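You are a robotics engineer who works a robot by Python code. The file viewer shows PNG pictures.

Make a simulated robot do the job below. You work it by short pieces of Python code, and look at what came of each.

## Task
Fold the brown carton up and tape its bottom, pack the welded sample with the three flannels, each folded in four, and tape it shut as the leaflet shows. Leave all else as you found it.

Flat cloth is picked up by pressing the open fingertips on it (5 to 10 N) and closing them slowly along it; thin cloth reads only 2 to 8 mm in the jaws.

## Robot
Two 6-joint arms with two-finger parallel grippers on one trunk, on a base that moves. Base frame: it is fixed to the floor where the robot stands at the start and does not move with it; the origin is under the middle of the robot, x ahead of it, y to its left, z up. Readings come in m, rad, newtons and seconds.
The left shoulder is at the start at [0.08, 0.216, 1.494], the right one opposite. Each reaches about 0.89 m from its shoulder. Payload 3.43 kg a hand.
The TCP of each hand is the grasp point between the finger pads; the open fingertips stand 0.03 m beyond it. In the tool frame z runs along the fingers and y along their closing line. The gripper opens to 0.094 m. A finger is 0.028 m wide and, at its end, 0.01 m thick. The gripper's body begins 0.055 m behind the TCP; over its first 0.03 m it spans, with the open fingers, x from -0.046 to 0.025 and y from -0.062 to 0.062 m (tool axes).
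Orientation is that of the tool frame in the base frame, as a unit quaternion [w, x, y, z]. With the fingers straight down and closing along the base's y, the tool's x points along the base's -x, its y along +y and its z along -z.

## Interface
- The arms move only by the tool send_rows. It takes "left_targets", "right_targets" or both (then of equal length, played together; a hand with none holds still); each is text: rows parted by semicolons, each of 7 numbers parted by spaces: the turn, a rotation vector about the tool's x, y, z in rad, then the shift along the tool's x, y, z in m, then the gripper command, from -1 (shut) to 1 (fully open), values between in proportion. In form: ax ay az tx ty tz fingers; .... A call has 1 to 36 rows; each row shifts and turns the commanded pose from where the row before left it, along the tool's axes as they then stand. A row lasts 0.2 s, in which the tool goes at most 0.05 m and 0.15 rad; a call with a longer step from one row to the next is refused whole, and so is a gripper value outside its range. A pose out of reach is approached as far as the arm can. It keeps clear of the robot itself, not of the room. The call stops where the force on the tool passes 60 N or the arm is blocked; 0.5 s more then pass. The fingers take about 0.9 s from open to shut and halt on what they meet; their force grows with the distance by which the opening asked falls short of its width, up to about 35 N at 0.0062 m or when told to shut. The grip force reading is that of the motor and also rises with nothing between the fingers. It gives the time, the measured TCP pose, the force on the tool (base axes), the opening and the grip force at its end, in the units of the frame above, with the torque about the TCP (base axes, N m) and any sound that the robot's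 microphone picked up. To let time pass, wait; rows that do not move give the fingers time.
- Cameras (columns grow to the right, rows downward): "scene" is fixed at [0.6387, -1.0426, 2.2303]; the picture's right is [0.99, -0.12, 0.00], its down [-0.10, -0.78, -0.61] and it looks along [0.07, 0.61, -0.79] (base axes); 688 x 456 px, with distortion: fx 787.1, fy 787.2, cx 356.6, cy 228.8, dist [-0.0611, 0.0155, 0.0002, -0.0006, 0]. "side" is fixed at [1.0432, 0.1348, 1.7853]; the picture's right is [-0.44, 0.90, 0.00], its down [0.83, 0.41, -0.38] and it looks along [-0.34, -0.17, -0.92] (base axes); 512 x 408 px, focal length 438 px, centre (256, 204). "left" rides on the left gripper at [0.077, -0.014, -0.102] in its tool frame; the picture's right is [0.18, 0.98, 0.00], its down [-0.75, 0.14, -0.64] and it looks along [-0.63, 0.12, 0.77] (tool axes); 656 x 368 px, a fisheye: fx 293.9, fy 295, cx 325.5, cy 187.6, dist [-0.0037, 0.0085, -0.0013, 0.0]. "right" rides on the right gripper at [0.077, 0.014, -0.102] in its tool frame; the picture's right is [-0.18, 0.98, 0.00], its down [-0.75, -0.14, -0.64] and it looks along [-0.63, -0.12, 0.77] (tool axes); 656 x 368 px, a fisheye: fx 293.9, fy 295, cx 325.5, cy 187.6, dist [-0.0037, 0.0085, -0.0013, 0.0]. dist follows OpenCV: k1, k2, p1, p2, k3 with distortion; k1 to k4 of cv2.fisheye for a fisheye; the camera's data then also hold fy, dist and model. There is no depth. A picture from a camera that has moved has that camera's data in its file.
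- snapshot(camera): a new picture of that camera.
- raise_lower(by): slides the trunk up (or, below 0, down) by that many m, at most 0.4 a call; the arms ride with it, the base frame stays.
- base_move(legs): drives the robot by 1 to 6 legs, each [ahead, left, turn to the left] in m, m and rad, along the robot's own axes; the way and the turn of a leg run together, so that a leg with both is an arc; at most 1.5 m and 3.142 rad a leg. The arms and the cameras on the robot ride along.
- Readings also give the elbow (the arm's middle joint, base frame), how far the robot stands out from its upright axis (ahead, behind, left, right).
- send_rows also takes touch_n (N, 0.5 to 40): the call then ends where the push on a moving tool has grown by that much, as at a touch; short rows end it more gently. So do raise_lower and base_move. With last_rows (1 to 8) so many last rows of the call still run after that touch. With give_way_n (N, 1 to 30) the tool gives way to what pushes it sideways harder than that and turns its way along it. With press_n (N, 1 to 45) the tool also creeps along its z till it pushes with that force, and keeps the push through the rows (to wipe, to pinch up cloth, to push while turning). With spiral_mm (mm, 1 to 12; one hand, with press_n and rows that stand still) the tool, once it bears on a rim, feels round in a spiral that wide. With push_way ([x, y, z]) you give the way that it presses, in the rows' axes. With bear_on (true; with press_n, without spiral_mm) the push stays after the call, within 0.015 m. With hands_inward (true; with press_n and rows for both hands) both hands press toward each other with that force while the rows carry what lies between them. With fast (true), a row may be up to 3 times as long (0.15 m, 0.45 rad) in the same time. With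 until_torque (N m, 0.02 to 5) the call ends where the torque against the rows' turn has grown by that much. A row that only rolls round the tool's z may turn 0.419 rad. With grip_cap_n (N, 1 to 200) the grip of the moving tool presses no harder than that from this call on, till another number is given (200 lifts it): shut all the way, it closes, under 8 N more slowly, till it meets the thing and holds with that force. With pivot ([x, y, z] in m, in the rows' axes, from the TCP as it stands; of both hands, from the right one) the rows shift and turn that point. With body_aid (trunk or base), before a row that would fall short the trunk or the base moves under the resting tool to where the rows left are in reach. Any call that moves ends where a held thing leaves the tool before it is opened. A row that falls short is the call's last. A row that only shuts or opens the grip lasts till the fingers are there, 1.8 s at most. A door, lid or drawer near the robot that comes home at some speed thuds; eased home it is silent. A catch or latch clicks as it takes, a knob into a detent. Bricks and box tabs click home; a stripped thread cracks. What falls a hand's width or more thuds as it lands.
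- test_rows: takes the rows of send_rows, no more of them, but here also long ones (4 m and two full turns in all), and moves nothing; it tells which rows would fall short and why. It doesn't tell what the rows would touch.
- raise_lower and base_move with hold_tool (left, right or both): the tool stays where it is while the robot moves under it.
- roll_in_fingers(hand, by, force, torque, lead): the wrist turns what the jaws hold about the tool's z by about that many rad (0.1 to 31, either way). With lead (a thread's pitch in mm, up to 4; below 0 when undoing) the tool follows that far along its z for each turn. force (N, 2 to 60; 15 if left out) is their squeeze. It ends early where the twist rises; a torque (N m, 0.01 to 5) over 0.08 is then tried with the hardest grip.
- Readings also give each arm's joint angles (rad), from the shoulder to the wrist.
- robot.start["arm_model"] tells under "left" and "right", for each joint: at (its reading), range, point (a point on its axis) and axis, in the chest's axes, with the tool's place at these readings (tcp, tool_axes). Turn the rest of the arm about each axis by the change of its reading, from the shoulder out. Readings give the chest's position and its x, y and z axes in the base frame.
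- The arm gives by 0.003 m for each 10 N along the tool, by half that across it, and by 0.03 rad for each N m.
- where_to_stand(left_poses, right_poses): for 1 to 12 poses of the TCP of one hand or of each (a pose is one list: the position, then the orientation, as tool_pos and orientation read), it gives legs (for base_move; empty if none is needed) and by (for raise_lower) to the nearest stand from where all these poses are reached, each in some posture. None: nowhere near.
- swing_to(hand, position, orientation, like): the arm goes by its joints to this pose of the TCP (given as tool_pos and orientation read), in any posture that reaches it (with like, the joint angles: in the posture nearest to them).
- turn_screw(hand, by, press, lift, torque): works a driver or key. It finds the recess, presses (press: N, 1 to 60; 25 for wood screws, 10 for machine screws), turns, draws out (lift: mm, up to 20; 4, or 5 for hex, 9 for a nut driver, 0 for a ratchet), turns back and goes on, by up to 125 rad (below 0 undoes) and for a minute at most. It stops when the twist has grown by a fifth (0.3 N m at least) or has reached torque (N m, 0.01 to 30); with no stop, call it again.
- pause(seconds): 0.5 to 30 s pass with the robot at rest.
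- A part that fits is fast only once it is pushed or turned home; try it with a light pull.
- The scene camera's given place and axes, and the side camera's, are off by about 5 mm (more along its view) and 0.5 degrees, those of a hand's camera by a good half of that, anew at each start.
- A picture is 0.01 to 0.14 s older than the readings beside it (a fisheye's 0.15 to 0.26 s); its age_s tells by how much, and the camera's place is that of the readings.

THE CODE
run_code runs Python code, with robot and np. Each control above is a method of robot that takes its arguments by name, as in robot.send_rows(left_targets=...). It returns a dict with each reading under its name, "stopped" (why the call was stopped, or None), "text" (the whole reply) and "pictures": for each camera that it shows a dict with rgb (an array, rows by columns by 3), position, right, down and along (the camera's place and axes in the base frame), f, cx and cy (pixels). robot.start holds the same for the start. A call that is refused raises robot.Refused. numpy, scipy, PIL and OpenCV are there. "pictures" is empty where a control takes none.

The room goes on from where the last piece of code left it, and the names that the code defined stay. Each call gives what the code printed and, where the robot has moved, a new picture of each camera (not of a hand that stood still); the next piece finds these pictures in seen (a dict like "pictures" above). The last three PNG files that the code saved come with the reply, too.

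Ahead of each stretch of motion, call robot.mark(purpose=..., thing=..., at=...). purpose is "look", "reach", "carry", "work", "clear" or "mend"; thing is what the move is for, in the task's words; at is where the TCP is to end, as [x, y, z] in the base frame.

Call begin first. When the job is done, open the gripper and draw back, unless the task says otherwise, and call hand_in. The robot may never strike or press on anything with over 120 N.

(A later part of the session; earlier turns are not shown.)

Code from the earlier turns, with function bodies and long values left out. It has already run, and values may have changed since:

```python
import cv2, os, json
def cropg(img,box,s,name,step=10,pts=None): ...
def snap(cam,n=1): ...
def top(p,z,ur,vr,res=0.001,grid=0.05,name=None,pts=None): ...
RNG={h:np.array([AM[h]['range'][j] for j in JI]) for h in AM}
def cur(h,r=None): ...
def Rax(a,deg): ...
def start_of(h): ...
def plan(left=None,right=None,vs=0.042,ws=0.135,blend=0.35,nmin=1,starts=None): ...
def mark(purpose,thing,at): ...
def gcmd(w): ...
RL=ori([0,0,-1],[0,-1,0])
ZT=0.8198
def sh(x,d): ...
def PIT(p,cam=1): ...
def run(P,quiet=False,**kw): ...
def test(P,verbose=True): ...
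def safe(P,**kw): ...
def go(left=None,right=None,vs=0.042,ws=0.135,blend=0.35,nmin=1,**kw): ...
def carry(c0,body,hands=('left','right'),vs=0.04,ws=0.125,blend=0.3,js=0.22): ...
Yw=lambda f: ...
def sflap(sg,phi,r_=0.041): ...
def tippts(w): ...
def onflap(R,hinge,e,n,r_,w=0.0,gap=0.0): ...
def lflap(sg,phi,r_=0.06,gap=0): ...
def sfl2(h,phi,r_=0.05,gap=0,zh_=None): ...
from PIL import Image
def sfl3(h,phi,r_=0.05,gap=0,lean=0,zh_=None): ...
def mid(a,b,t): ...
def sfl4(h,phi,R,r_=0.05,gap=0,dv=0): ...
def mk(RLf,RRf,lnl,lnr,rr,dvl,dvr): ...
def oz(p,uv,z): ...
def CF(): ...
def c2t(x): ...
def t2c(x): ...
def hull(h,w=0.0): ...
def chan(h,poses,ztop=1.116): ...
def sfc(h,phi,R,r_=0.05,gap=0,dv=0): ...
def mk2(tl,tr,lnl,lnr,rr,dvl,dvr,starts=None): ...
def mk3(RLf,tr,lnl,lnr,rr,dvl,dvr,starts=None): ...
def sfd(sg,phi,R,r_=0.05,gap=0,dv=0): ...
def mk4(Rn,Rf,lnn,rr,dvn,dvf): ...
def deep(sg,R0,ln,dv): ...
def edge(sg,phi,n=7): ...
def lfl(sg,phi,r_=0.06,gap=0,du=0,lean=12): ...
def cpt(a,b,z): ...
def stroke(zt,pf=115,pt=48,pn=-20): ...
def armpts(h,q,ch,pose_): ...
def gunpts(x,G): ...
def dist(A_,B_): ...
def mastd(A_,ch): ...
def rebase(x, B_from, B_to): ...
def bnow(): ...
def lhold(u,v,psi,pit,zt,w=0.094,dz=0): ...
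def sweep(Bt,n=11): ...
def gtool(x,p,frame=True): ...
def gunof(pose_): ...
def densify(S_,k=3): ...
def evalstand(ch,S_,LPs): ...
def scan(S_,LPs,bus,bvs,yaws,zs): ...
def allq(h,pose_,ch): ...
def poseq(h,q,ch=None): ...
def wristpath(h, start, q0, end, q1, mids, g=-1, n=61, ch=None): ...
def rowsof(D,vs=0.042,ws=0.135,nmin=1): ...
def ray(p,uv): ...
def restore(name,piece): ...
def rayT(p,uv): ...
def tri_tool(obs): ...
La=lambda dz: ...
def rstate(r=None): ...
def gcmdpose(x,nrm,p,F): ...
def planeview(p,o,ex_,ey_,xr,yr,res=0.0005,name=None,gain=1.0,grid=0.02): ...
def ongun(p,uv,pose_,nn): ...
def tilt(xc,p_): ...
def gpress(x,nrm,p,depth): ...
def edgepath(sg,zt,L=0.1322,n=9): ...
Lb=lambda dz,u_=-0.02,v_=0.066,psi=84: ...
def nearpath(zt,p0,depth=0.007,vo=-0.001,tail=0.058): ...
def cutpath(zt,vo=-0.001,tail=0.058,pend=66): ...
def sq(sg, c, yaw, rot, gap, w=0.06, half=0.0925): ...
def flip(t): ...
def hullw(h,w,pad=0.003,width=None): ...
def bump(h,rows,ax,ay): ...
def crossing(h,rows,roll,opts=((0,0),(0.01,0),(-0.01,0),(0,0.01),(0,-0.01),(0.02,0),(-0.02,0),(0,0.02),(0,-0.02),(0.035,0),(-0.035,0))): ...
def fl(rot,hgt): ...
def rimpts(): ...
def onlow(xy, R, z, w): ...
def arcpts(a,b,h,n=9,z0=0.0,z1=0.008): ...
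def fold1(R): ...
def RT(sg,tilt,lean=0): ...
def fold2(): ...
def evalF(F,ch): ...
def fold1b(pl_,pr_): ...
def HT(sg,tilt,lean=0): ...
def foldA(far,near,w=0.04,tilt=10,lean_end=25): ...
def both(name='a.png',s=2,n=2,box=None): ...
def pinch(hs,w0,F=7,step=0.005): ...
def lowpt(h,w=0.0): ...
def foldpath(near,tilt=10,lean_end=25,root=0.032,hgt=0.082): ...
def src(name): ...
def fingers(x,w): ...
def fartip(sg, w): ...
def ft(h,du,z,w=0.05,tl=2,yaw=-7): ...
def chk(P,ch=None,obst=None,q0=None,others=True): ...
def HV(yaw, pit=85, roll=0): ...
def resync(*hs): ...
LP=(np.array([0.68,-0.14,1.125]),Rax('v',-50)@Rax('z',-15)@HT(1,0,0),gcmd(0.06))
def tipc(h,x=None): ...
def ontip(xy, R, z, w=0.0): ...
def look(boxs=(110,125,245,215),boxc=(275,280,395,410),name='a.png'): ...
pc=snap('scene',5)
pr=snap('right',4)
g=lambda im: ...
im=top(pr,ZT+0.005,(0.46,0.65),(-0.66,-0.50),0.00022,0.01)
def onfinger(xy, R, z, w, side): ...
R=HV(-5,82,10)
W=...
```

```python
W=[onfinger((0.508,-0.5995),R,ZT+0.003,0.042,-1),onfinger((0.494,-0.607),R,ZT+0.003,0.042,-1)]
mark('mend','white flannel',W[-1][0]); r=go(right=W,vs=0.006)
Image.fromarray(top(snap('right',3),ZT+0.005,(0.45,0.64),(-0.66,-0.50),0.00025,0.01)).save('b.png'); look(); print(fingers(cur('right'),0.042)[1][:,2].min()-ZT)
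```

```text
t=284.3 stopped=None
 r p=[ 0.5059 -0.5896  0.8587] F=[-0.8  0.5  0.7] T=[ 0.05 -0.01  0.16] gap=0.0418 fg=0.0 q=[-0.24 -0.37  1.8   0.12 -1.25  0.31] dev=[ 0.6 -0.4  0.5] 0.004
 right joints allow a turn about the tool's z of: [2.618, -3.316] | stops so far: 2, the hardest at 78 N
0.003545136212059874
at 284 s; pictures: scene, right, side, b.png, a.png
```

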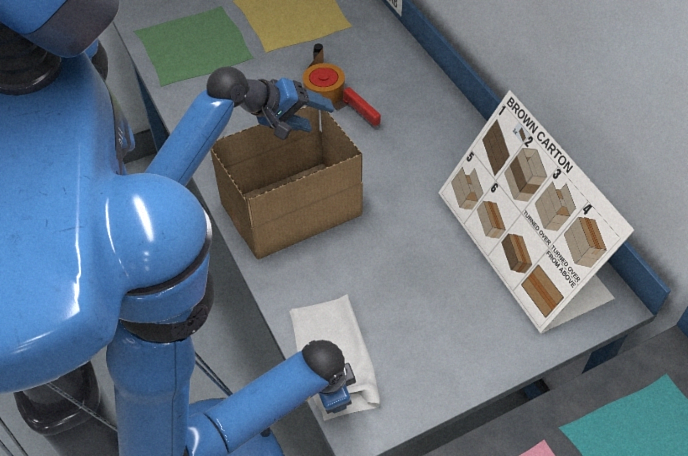

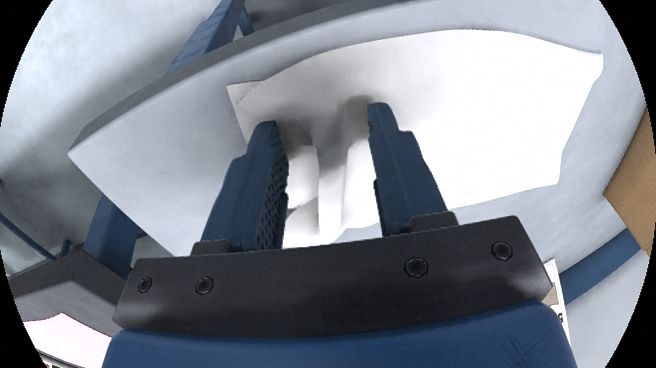

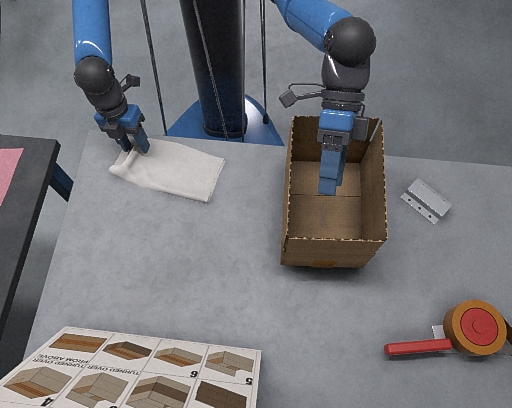

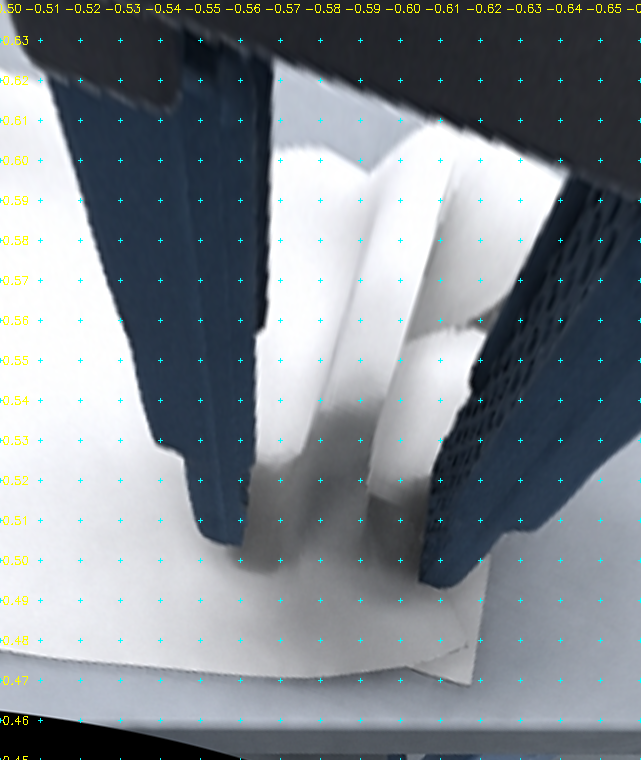

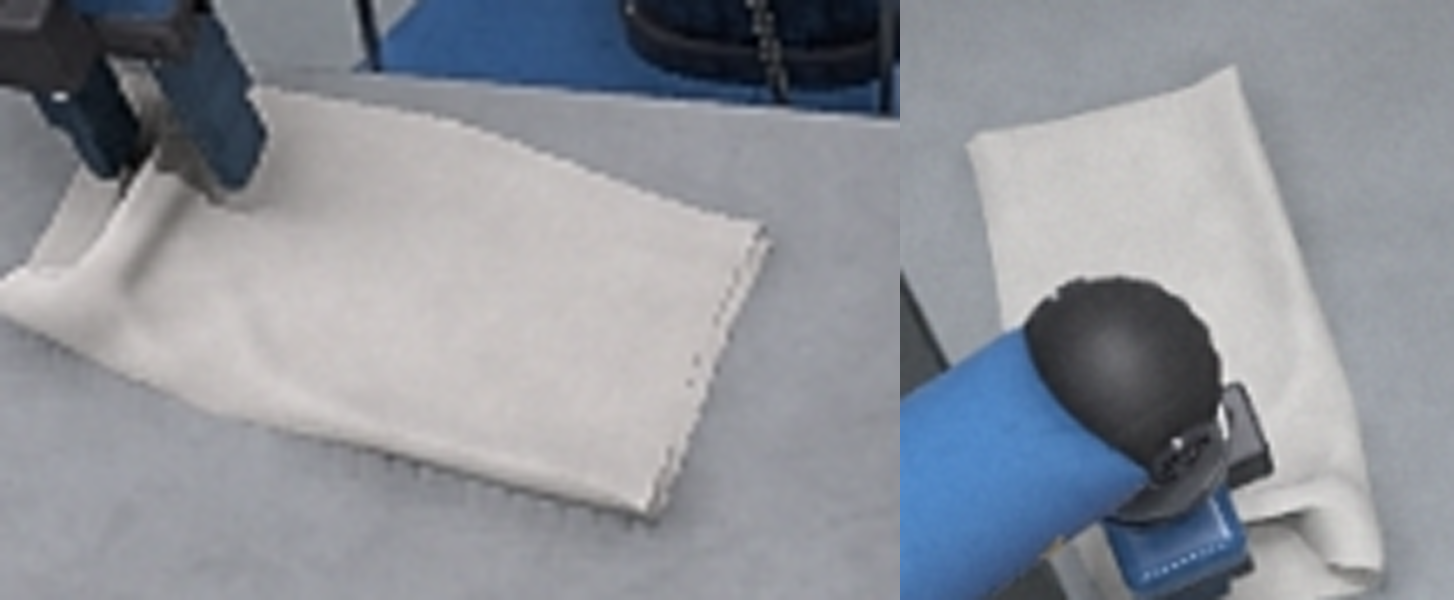

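```python
ps=snap('side',5); pc=snap('scene',5)
a_=top(ps,ZT+0.005,(0.45,0.66),(-0.68,-0.34),0.0003,0.02); b_=top(pc,ZT+0.005,(0.45,0.66),(-0.68,-0.34),0.0003,0.02)
Image.fromarray(np.vstack([a_,b_])).save('a.png')
print(RNG['left'].round(2))
```

```text
[[-1.87  1.87]
 [-1.15  2.16]
 [ 0.03  2.57]
 [-2.86  2.86]
 [-2.01  2.01]
 [-3.    3.  ]]
at 284 s; pictures: a.png
```

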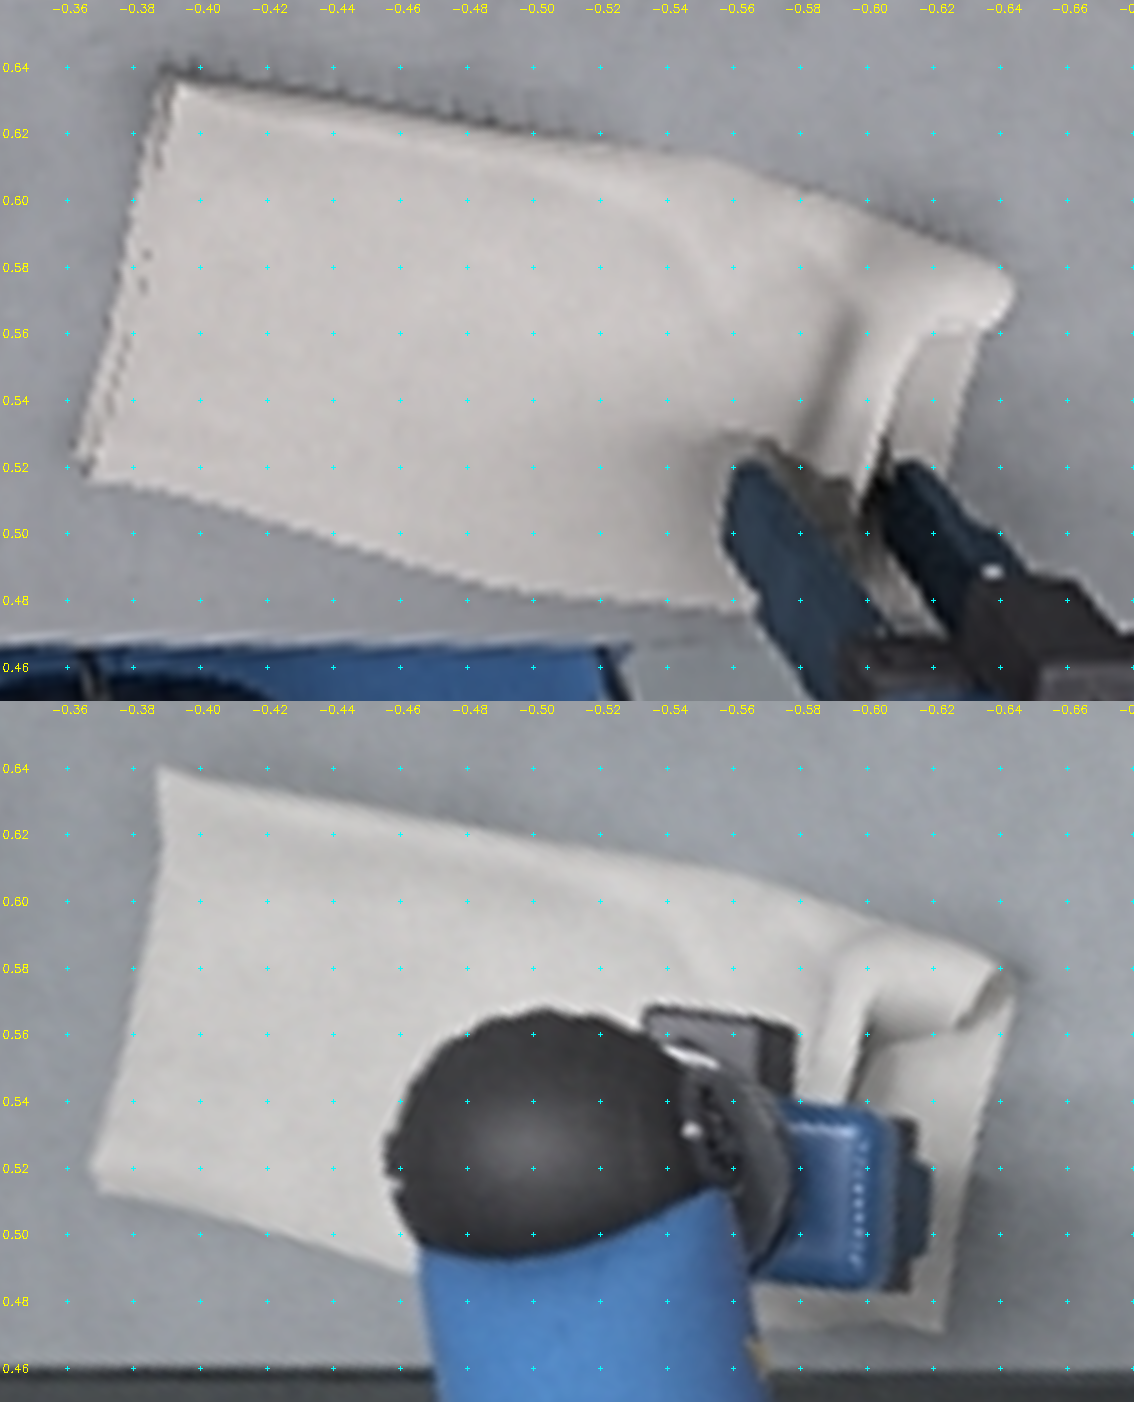

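```python
def boxpts(x,y,z,st=0.008):
    g=[np.linspace(a,b,max(2,int(np.ceil((b-a)/st))+1)) for a,b in(x,y,z)]; G=np.stack(np.meshgrid(*g,indexing='ij'),-1)
    m=np.zeros(G.shape[:3],bool); m[[0,-1]]=True; m[:,[0,-1]]=True; m[:,:,[0,-1]]=True; return G[m]
print(hull('left',0.02)[np.argsort(-hull('left',0.02)[:,0])][:14].round(3))
def hullD(h,w):
    s=-1 if h=='left' else 1; H=hull(h,w); cam=H[H[:,0]>0.05]
    L=[H,boxpts((-0.046,0.025),(-0.062,0.062),(-0.115,-0.055)),boxpts((-0.062,-0.046),(-0.025,0.025),(-0.105,-0.06)),boxpts((0.058,0.095),(s*0.014-0.016,s*0.014+0.016),(-0.122,-0.092)),boxpts((0.025,0.07),(-0.01,0.01),(-0.135,-0.115))]
    for sd in(1,-1): L+=[boxpts((-0.014,0.014),tuple(sorted((sd*w/2,sd*(w/2+0.01)))),(0.01,0.026)),boxpts((-0.016,0.016),tuple(sorted((sd*w/2,sd*(w/2+0.02)))),(-0.055,0.005))]
    return np.vstack(L)
from scipy.spatial import cKDTree
def handpts(h,x): return x[0]+hullD(h,(x[2]+1)/2*0.094)@x[1].T
def hh(P):
    d=[cKDTree(handpts('left',a)).query(handpts('right',b))[0].min() for a,b in zip(P['left'],P['right'])]; return np.round(d,3)
def scoopR(yaw,pit,rl): return Rax('z',yaw)@Rax('u',rl)@PIT(pit)
def twotips(pin,yaw,pit,w,side,zin,dz=0.0025):
    # closing along v; inner fingertip (tool side `side`) pad face over pin at height zin, the outer one dz lower
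    rl=side*np.degrees(np.arcsin(dz/(w+0.004))); R=scoopR(yaw,pit,rl)
    T=tippts(w); T=T[T[:,1]*side>0]; X=T@R.T; c=R@np.array([0.014*np.sign(-(R@[1,0,0])[2]-1e-6),side*w/2,0.03])
    return (np.array([pin[0]-c[0],pin[1]-c[1],zin-X[:,2].min()]),R,gcmd(w))
YW=-11; dvv=(Rax('z',YW)@np.array([0,1,0]))[:2]; duu=(Rax('z',YW)@np.array([1,0,0]))[:2]
eN=np.array([0.480,-0.620]); pinR=eN+dvv*0.026
GR=twotips(pinR,YW,56,0.031,1,ZT+0.0045)
print([(f[f[:,2].argmin()]-[0,0,ZT]).round(4) for f in fingers(GR,0.031)])
RLs=Rax('z',-17)@Rax('v',8)@HT(1,0,0); GL=ontip((0.574,-0.627),RLs,ZT+0.002,0.036)
print([(f[f[:,2].argmin()]-[0,0,ZT]).round(4) for f in fingers(GL,0.036)])
print(hh({'left':[GL],'right':[GR]}))
WR=[sh(start_of('right')[:2]+(gcmd(0.04),),[-0.003,-0.003,0.018]),sh(GR,[0,0,0.02]),GR]
WL=[(np.array([0.66,-0.34,1.09]),mid(LP[1],RLs,0.45),gcmd(0.05)),(np.array([0.62,-0.57,0.96]),mid(LP[1],RLs,0.95),gcmd(0.04)),sh(GL,[0.004,0,0.035]),GL]
P=plan(WL,WR); chk(P); print(hh(P)); test(P)
```

```text
[[ 0.098 -0.032 -0.107]
 [ 0.098  0.004 -0.107]
 [ 0.087  0.004 -0.096]
 [ 0.087 -0.032 -0.096]
 [ 0.076 -0.032 -0.085]
 [ 0.076  0.004 -0.085]
 [ 0.025 -0.062 -0.055]
 [ 0.025 -0.062 -0.085]
 [ 0.025  0.062 -0.11 ]
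 [ 0.025  0.062 -0.085]
 [ 0.025  0.062 -0.055]
 [ 0.025 -0.062 -0.11 ]
 [ 0.016 -0.026 -0.05 ]
 [ 0.016 -0.026 -0.02 ]]
[array([ 0.4852, -0.5935,  0.0045]), array([ 0.4789, -0.6258,  0.0021])]
[array([ 0.5601, -0.6081,  0.0075]), array([ 0.6009, -0.6206,  0.002 ])]
[0.032]
left mar [1.01 0.99 0.28 2.61 0.17 0.88]  min|q6| 1.27 maxdq 0.20 Dmax 0.676 end [-0.86  0.63  0.53  0.08 -1.27  2.11] | carton 0.044@2 mast 0.058 lowest 0.0020
right mar [1.21 0.55 0.65 2.33 0.73 1.85]  min|q6| 0.83 maxdq 0.10 Dmax 0.480 end [-0.65 -0.58  1.81 -0.54 -0.83  1.15] | carton 0.317@0 mast 0.061 lowest 0.0021
arms 0.020@16 of 17 (end 0.020)
[0.357 0.329 0.296 0.266 0.239 0.213 0.188 0.167 0.145 0.117 0.094 0.078 0.068 0.048 0.036 0.032 0.032]
TEST: every row is in reach
at 284 s; pictures: scene, side
```

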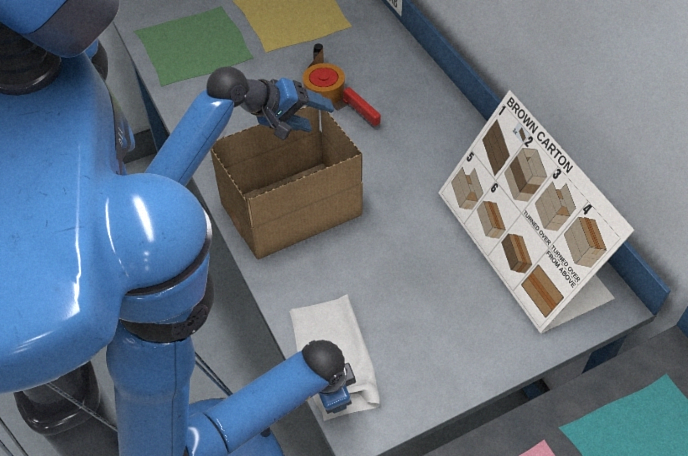

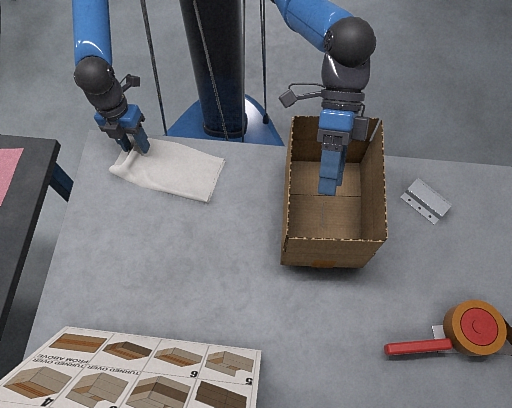

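```python
RLs=Rax('z',-16)@Rax('v',6)@HT(1,8,0); GL=ontip((0.574,-0.629),RLs,ZT+0.002,0.036)
print([(f[f[:,2].argmin()]-[0,0,ZT]).round(4) for f in fingers(GL,0.036)])
def arc2(aL,aR,bL,bR,hgt,rl0=(8,-8),rl1=35,yaw0=(-16,-11),yaw1=-10,pit=56,ln=6,z1=0.016):
    F={'left':[],'right':[]}
    for (pl,z),(pr,_),t in zip(arcpts(aL,bL,hgt,z0=0.003,z1=z1),arcpts(aR,bR,hgt,z0=0.003,z1=z1),np.linspace(0,1,9)[1:]):
        F['left'].append(ontip(pl,Rax('z',yaw0[0]+(yaw1-yaw0[0])*t)@Rax('u',-(rl0[0]+(rl1-rl0[0])*t))@Rax('v',ln)@RL,ZT+z))
        F['right'].append(ontip(pr,Rax('z',yaw0[1]+(yaw1-yaw0[1])*t)@Rax('u',-(rl0[1]+(rl1-rl0[1])*t))@PIT(pit),ZT+z))
    return F
F=arc2((0.574,-0.629),(0.495,-0.600),(0.625,-0.40),(0.535,-0.395),0.095)
chk(F,q0={'left':[-0.86,0.63,0.53,0.08,-1.27,2.11],'right':[-0.65,-0.58,1.81,-0.54,-0.83,1.15]}); print(hh(F))
WL=[(np.array([0.66,-0.34,1.09]),mid(LP[1],RLs,0.45),gcmd(0.05)),(np.array([0.62,-0.57,0.96]),mid(LP[1],RLs,0.95),gcmd(0.04)),sh(GL,[0.002,0,0.028])]
WR=[sh(start_of('right')[:2]+(gcmd(0.04),),[-0.003,-0.003,0.018]),sh(GR,[0,0,0.02]),sh(GR,[0,0,0.008])]
P=plan(WL,WR); chk(P); print(hh(P)); test(P)
```

```text
[array([ 0.5595, -0.6104,  0.006 ]), array([ 0.6006, -0.6221,  0.002 ])]
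left mar [1.11 1.29 1.03 2.27 0.29 0.97]  min|q6| 1.47 maxdq 0.21 Dmax 0.619 end [-0.07  0.18  1.17  0.59 -1.55  1.37] | carton 0.026@7 mast 0.066 lowest 0.0163
right mar [0.66 0.6  0.57 2.17 0.23 1.69]  min|q6| 1.07 maxdq 0.42 Dmax 0.653 end [-1.21  0.36  0.82 -0.7  -1.64  1.31] | carton 0.045@7 mast -0.003 lowest 0.0183
arms -0.017@5 of 8 (end 0.017)
[0.032 0.033 0.034 0.035 0.036 0.037 0.037 0.037]
left mar [1.05 0.99 0.28 2.61 0.21 0.91]  min|q6| 1.31 maxdq 0.16 Dmax 0.641 end [-0.82  0.45  0.93  0.18 -1.4   2.09] | carton 0.044@2 mast 0.060 lowest 0.0300
right mar [1.21 0.55 0.65 2.34 0.73 1.87]  min|q6| 0.85 maxdq 0.11 Dmax 0.478 end [-0.65 -0.59  1.84 -0.53 -0.85  1.13] | carton 0.318@0 mast 0.061 lowest 0.0073
arms 0.021@15 of 16 (end 0.021)
[0.357 0.33  0.298 0.269 0.243 0.218 0.195 0.174 0.144 0.115 0.091 0.078 0.066 0.043 0.034 0.03 ]
TEST: every row is in reach
at 284 s; pictures: scene, side
```

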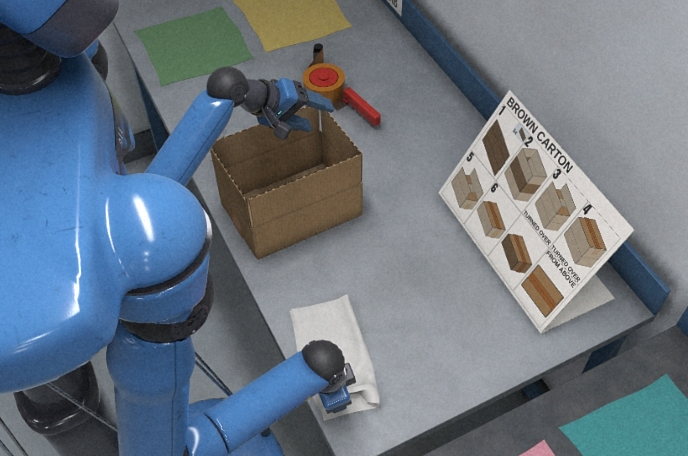

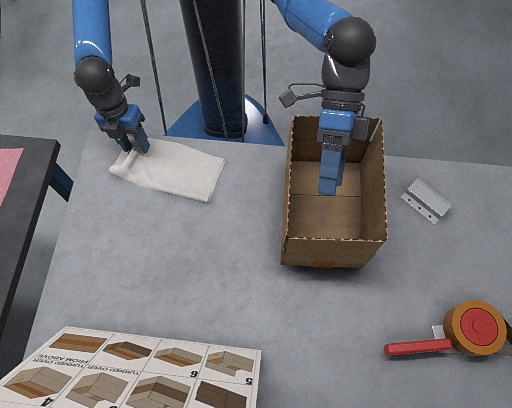

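```python
def arc2(aL,aR,bL,bR,hgt,rl0=(8,-8),rl1=(25,20),yaw0=(-16,-11),yaw1=(-10,-10),pit=(56,56),ln=(6,6),z1=0.016):
    F={'left':[],'right':[]}; I=lambda a,b,t:a+(b-a)*t
    for (pl,z),(pr,_),t in zip(arcpts(aL,bL,hgt,z0=0.003,z1=z1),arcpts(aR,bR,hgt,z0=0.003,z1=z1),np.linspace(0,1,9)[1:]):
        F['left'].append(ontip(pl,Rax('z',I(yaw0[0],yaw1[0],t))@Rax('u',-I(rl0[0],rl1[0],t))@Rax('v',I(*ln,t))@RL,ZT+z))
        F['right'].append(ontip(pr,Rax('z',I(yaw0[1],yaw1[1],t))@Rax('u',-I(rl0[1],rl1[1],t*t))@PIT(I(*pit,t)),ZT+z))
    return F
Q0={'left':[-0.86,0.63,0.53,0.08,-1.27,2.11],'right':[-0.65,-0.58,1.81,-0.54,-0.83,1.15]}
for kw in(dict(),dict(rl1=(30,15)),dict(rl1=(30,20),pit=(56,62),ln=(6,10)),dict(rl1=(30,25),ln=(6,10))):
    F=arc2((0.574,-0.629),(0.495,-0.600),(0.625,-0.40),(0.535,-0.395),0.095,**kw); print(kw); chk(F,q0=Q0); print(hh(F))
```

```text
{}
left mar [1.1  1.29 1.02 2.43 0.27 0.95]  min|q6| 1.47 maxdq 0.21 Dmax 0.620 end [-0.16  0.16  1.26  0.43 -1.54  1.5 ] | carton 0.057@7 mast 0.066 lowest 0.0164
right mar [0.68 0.56 0.51 2.21 0.43 1.66]  min|q6| 0.95 maxdq 0.32 Dmax 0.607 end [-1.19  0.16  1.18 -0.65 -1.54  1.34] | carton 0.070@7 mast 0.008 lowest 0.0174
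arms 0.001@6 of 8 (end 0.012)
[0.032 0.032 0.034 0.035 0.035 0.036 0.037 0.037]
{'rl1': (30, 15)}
left mar [1.1  1.29 1.02 2.35 0.28 0.96]  min|q6| 1.47 maxdq 0.21 Dmax 0.620 end [-0.12  0.17  1.22  0.51 -1.54  1.43] | carton 0.043@7 mast 0.066 lowest 0.0164
right mar [0.69 0.56 0.51 2.23 0.48 1.64]  min|q6| 0.95 maxdq 0.28 Dmax 0.594 end [-1.18  0.11  1.26 -0.64 -1.49  1.36] | carton 0.077@7 mast 0.009 lowest 0.0170
arms 0.015@6 of 8 (end 0.020)
[0.032 0.033 0.034 0.035 0.036 0.036 0.037 0.037]
{'rl1': (30, 20), 'pit': (56, 62), 'ln': (6, 10)}
left mar [1.1  1.32 1.05 2.36 0.25 0.96]  min|q6| 1.48 maxdq 0.20 Dmax 0.621 end [-0.12  0.22  1.15  0.5  -1.59  1.43] | carton 0.046@7 mast 0.066 lowest 0.0166
right mar [0.73 0.56 0.5  2.3  0.4  1.72]  min|q6| 0.95 maxdq 0.32 Dmax 0.605 end [-1.14  0.18  1.19 -0.56 -1.57  1.28] | carton 0.069@7 mast 0.017 lowest 0.0174
arms -0.002@6 of 8 (end 0.006)
[0.031 0.032 0.032 0.032 0.033 0.033 0.032 0.032]
{'rl1': (30, 25), 'ln': (6, 10)}
left mar [1.1  1.32 1.05 2.36 0.25 0.96]  min|q6| 1.48 maxdq 0.20 Dmax 0.621 end [-0.12  0.22  1.15  0.5  -1.59  1.43] | carton 0.046@7 mast 0.066 lowest 0.0166
right mar [0.67 0.56 0.51 2.19 0.38 1.68]  min|q6| 0.95 maxdq 0.37 Dmax 0.622 end [-1.2   0.22  1.08 -0.67 -1.59  1.32] | carton 0.060@7 mast 0.007 lowest 0.0177
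arms 0.002@6 of 8 (end 0.023)
[0.032 0.034 0.036 0.038 0.04  0.041 0.043 0.044]
at 284 s; pictures: none, as the robot has not moved
```

```python
mark('reach','white flannel',WL[-1][0]); r=safe(P)
pr=snap('right',4); pl=snap('left',4)
ptsR=[f[f[:,2].argmin()] for f in fingers(GR,0.031)]; ptsL=[f[f[:,2].argmin()] for f in fingers(GL,0.036)]
Image.fromarray(np.hstack([top(pr,ZT+0.003,(0.45,0.62),(-0.67,-0.54),0.0002,0.01,pts=ptsR),top(pl,ZT+0.004,(0.47,0.64),(-0.68,-0.55),0.0002,0.01,pts=ptsL)])).save('a.png'); look(name='b.png')
```

```text
t=288.1 stopped=None
 l p=[ 0.5798 -0.6266  0.8824] F=[-1.2 -0.5 -0.1] T=[ 0.23 -0.3   0.19] gap=0.0366 fg=0.0 q=[-0.82  0.46  0.92  0.17 -1.4   2.09] dev=[-0.4 -0.7 -0.9] 0.008
 r p=[ 0.4764 -0.6116  0.8644] F=[-0.9  0.4  2. ] T=[-0.1   0.06  0.02] gap=0.0328 fg=0.1 q=[-0.65 -0.59  1.84 -0.52 -0.85  1.13] dev=[-0.1 -0.6  0.7] 0.002
 left joints allow a turn about the tool's z of: [5.061, -0.873] | right joints allow a turn about the tool's z of: [1.745, -4.014] | stops so far: 2, the hardest at 78 N
Traceback (most recent call last):
  File "code195", line 4, in <module>
    Image.fromarray(np.hstack([top(pr,ZT+0.003,(0.45,0.62),(-0.67,-0.54),0.0002,0.01,pts=ptsR),top(pl,ZT+0.004,(0.47,0.64),(-0.68,-0.55),0.0002,0.01,pts=ptsL)])).save('a.png'); look(name='b.png')
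                    ~~~~~~~~~^^^^^^^^^^^^^^^^^^^^^^^^^^^^^^^^^^^^^^^^^^^^^^^^^^^^^^^^^^^^^^^^^^^^^^^^^^^^^^^^^^^^^^^^^^^^^^^^^^^^^^^^^^^^^^^^^^^^^^^^^^^^^^^^^^^
ValueError: all the input array dimensions except for the concatenation axis must match exactly, but along dimension 0, the array at index 0 has size 850 and the array at index 1 has size 851
at 288 s; pictures: scene, right, left, side
```

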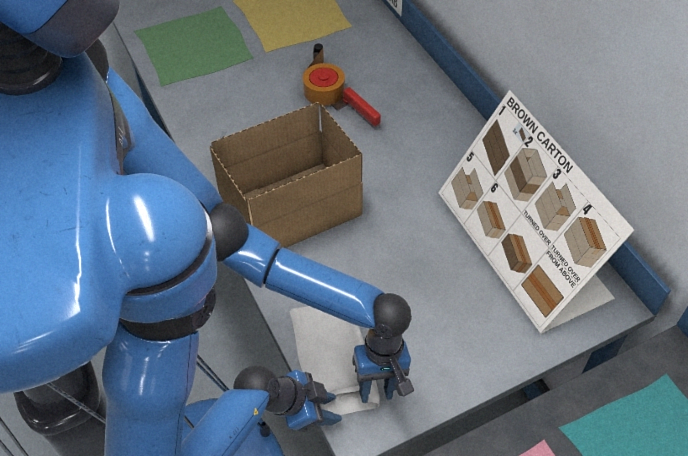

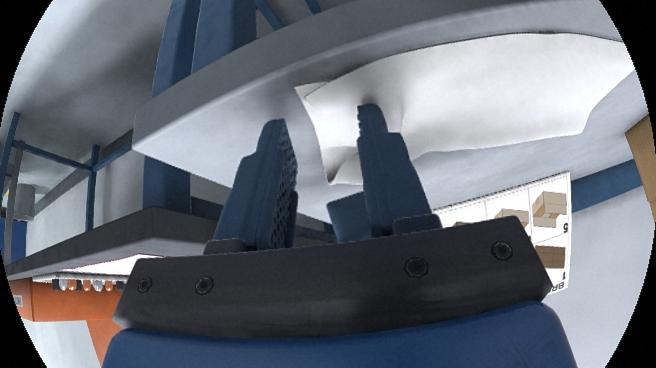

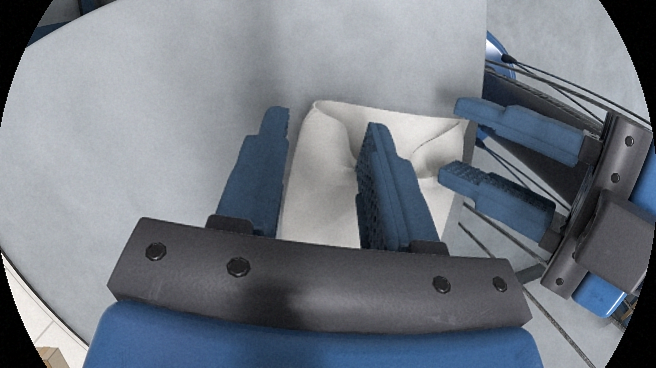

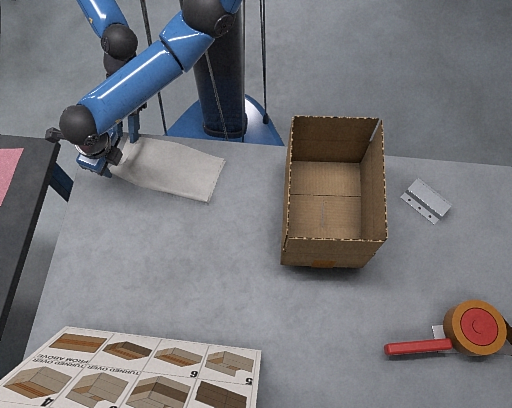

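```python
def hs_(ims,name):
    H=min(i.shape[0] for i in ims); Image.fromarray(np.hstack([i[:H] for i in ims])).save(name)
hs_([top(pr,ZT+0.003,(0.45,0.62),(-0.67,-0.54),0.0002,0.01,pts=ptsR),top(pl,ZT+0.004,(0.45,0.62),(-0.68,-0.55),0.0002,0.01,pts=ptsL+ptsR)],'a.png')
Image.fromarray(cv2.resize(pl['rgb'][70:250,260:520],None,fx=5,fy=5,interpolation=cv2.INTER_CUBIC)).save('b.png')
```

```text
at 288 s; pictures: a.png, b.png
```

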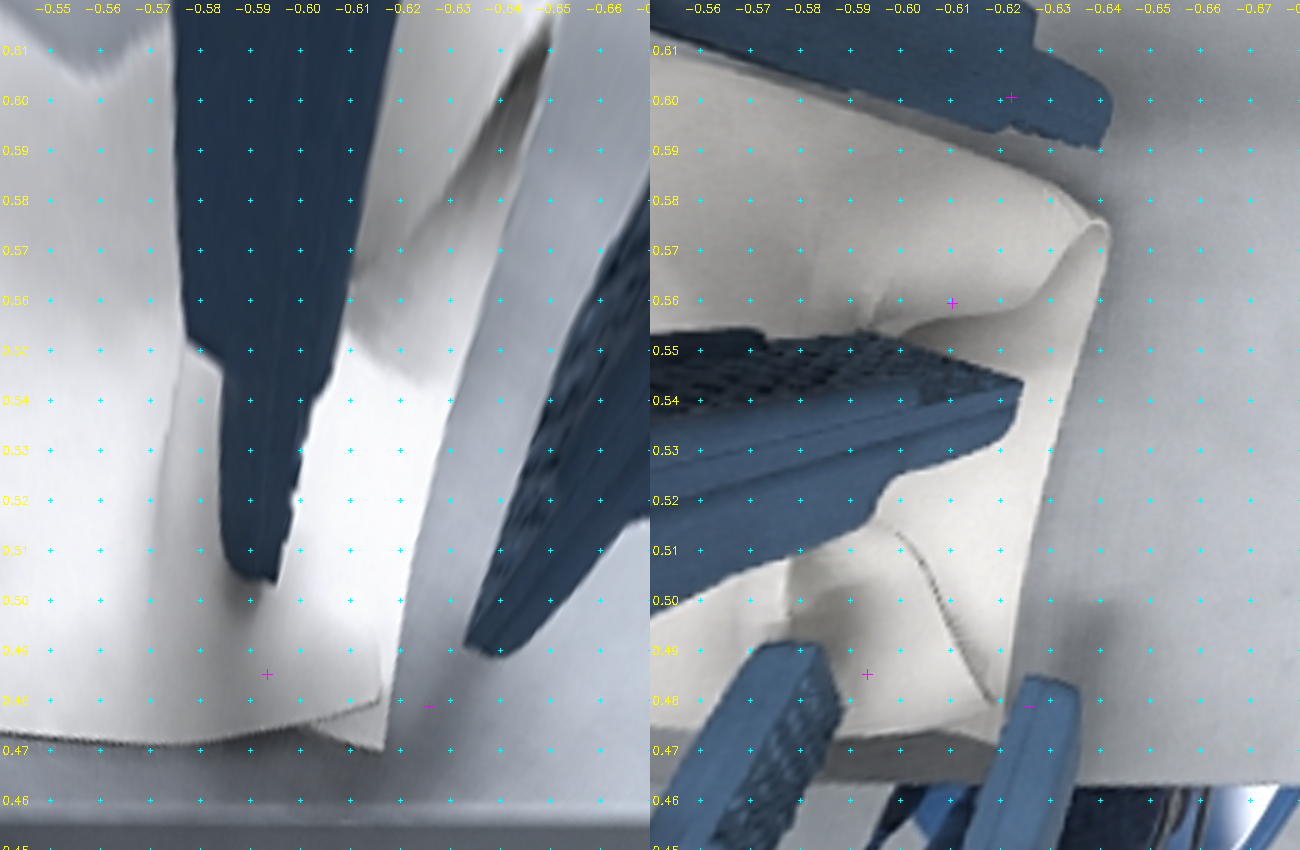

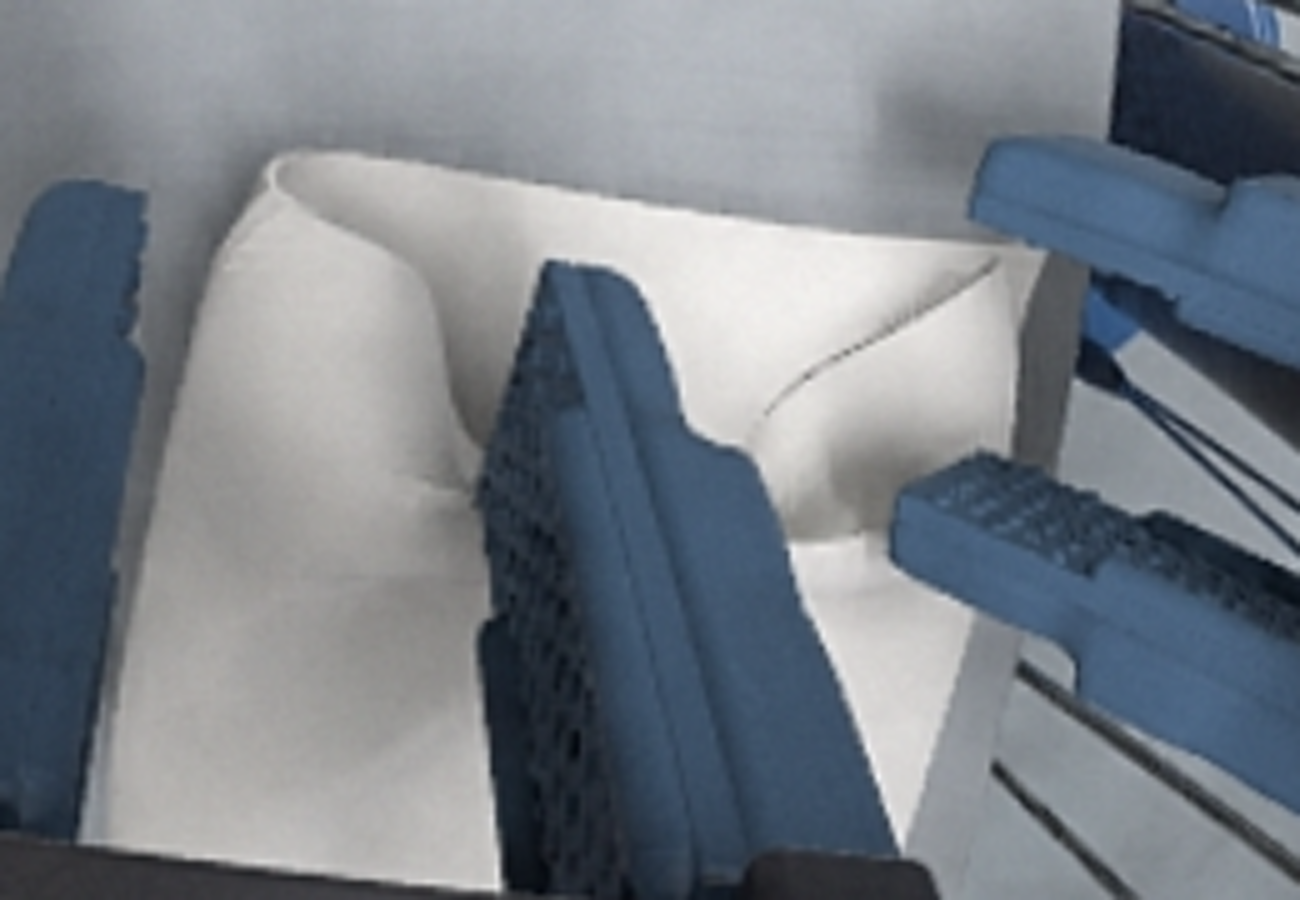

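```python
pinR=np.array([0.4885,-0.5945]); GR=twotips(pinR,YW,56,0.031,1,ZT+0.0045)
GL=ontip((0.570,-0.629),RLs,ZT+0.0015,0.042)
r=go([sh(GL,[0,0,0.016]),GL],[sh(GR,[0,0,0.006]),GR],vs=0.012)
ws=[0.031]*3+[0.027,0.0235,0.020,0.0165,0.013]
PR=[twotips(pinR,YW,56,w,1,ZT+0.0045) for w in ws]; PR+=[PR[-1][:2]+(-1,)]*3
PL=[GL[:2]+(gcmd(w),) for w in [0.042]*3+[0.036,0.030,0.024,0.018,0.013]]+[GL[:2]+(-1,)]*3
mark('reach','white flannel',GR[0])
if not r['bad']: r=run({'left':PL,'right':PR},press_n=6)
print([(f[f[:,2].argmin()]-[0,0,ZT]).round(4) for f in fingers(cur('right'),r['right_finger_gap'])],[(f[f[:,2].argmin()]-[0,0,ZT]).round(4) for f in fingers(cur('left'),r['left_finger_gap'])])
both('a.png',s=3.5,n=3,box=(220,20,560,230)); look(name='b.png',boxc=(275,290,410,440))
```

```text
t=289.3 stopped=None
 l p=[ 0.5735 -0.6262  0.8546] F=[-0.8 -0.4  0.1] T=[ 0.06 -0.21  0.2 ] gap=0.0416 fg=0.0 q=[-0.83  0.48  0.78  0.18 -1.29  2.07] dev=[-0.6 -0.3 -0.5] 0.008
 r p=[ 0.4806 -0.6118  0.8564] F=[-0.9 -0.5  0.9] T=[0.2  0.18 0.21] gap=0.0328 fg=0.0 q=[-0.63 -0.58  1.81 -0.52 -0.83  1.12] dev=[ 0.6 -0.8  0.7] 0.002
 left joints allow a turn about the tool's z of: [5.061, -0.873] | right joints allow a turn about the tool's z of: [1.92, -4.014] | stops so far: 2, the hardest at 78 N
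t=296.4 stopped=None
 l p=[ 0.5731 -0.6268  0.8523] F=[-2.4 -0.2  6.6] T=[ 0.26 -0.47  0.11] gap=0.0024 fg=35.6 q=[-0.83  0.49  0.76  0.18 -1.28  2.08]
 r p=[ 0.4837 -0.6046  0.8542] F=[-1.6 -0.7  5.9] T=[ 0.06 -0.12 -0.2 ] gap=0.0035 fg=7.9 q=[-0.58 -0.58  1.8  -0.46 -0.73  1.08]
 left joints allow a turn about the tool's z of: [5.061, -0.873] | right joints allow a turn about the tool's z of: [1.92, -4.014] | stops so far: 2, the hardest at 78 N
[array([ 0.4903, -0.5979,  0.0025]), array([ 0.4881, -0.6081,  0.0013])] [array([ 0.5705, -0.6158,  0.0013]), array([ 0.5795, -0.6183,  0.0008])]
at 296 s; pictures: scene, right, left, side, a.png, b.png
```

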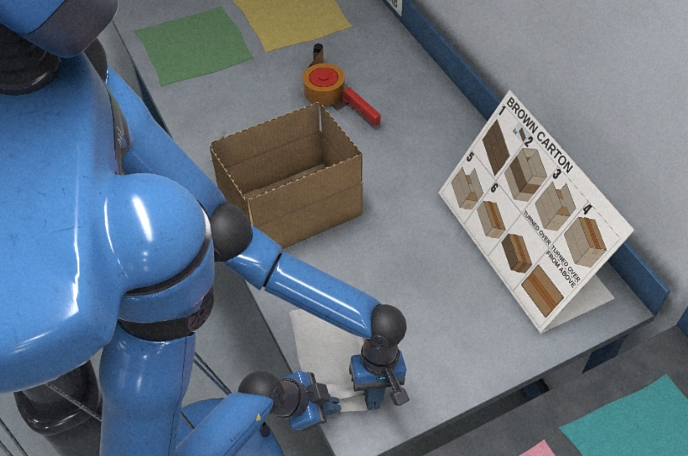

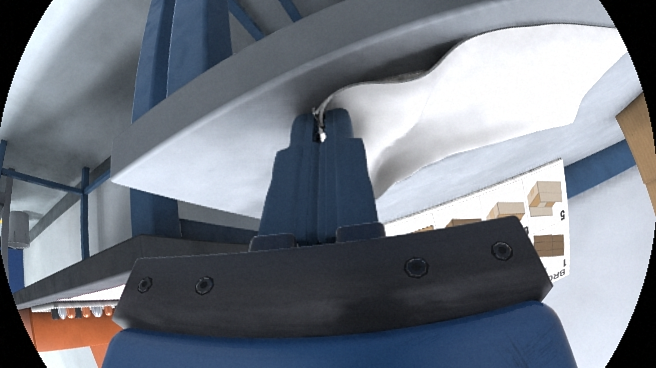

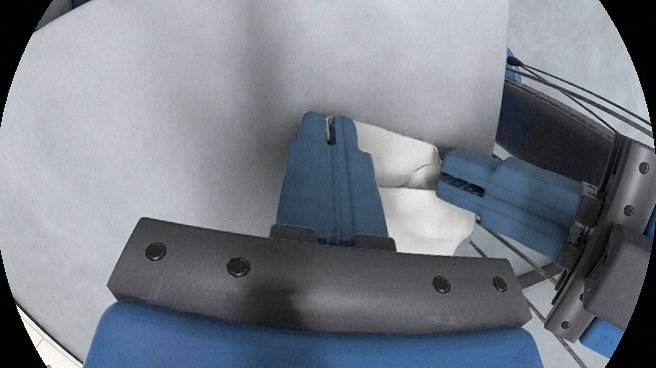

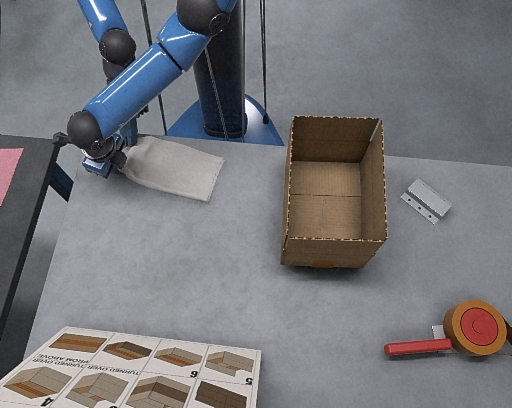

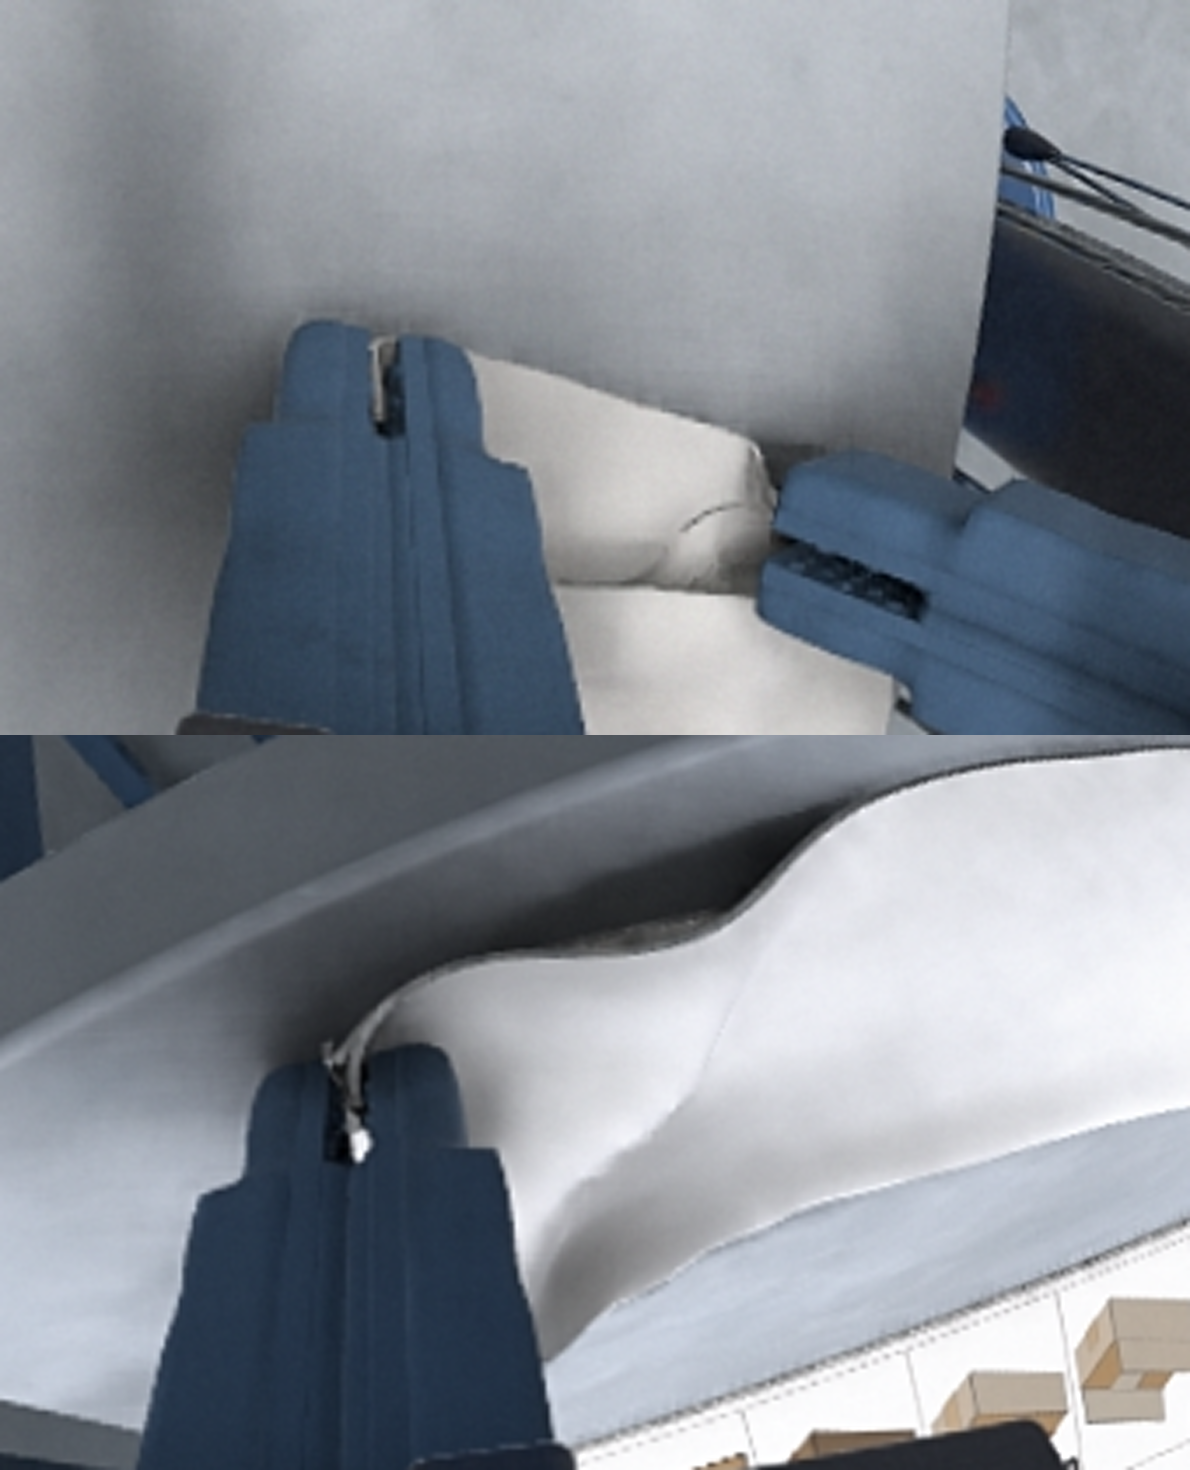

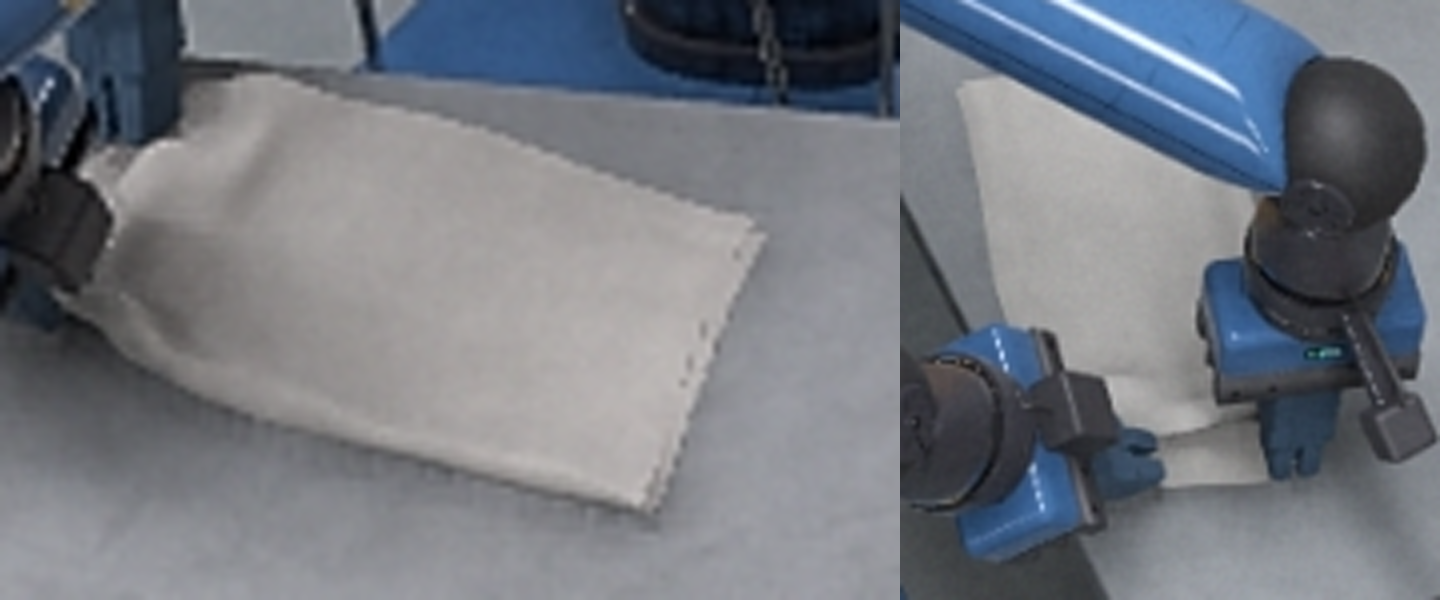

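```python
aL=tipc('left')[:2]; aR=tipc('right')[:2]; print(aL,aR)
F=arc2(aL,aR,(0.616,-0.428),(0.541,-0.400),0.090,rl0=(8,-8),rl1=(30,15),z1=0.018)
P=plan(F['left'],F['right'],vs=0.018); chk(P); print(hh(P)); n=len(P['left']); print(n)
mark('work','white flannel',F['right'][-1][0])
if test(P):
    k=int(n*0.4); r=run({h:P[h][:k] for h in P}); Prest={h:P[h][k:] for h in P}
both('a.png',s=2.5,n=3,box=(150,0,620,260)); look(name='b.png',boxc=(265,270,410,440))
```

```text
[ 0.5689 -0.6298] [ 0.501 -0.604]
left mar [1.05 1.28 0.78 2.34 0.31 0.93]  min|q6| 1.31 maxdq 0.12 Dmax 0.654 end [-0.19  0.15  1.24  0.52 -1.52  1.5 ] | carton 0.060@18 mast 0.062 lowest 0.0065
right mar [0.71 0.57 0.53 2.22 0.49 1.66]  min|q6| 0.75 maxdq 0.11 Dmax 0.591 end [-1.16  0.1   1.27 -0.64 -1.49  1.34] | carton 0.081@18 mast 0.013 lowest 0.0072
arms 0.007@16 of 19 (end 0.010)
[0.02  0.02  0.021 0.021 0.021 0.022 0.022 0.023 0.023 0.024 0.025 0.025 0.026 0.026 0.026 0.027 0.027 0.027 0.027]
19
TEST: right hand would fall short: row 14, 15, 16, 17, 18, 19 (row 14: the arm would meet the robot's body; short by 0.015 m and 0.035 rad; no clear posture reaches the last pose from here; it does with the base 0.0 m ahead and 0.1 to the left; it does with the tool turned by [0.419, 0.157, 0.279] rad about the base axes; with body_aid the robot looks for a place from which the rows are in reach)
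at 296 s; pictures: scene, side, a.png, b.png
```

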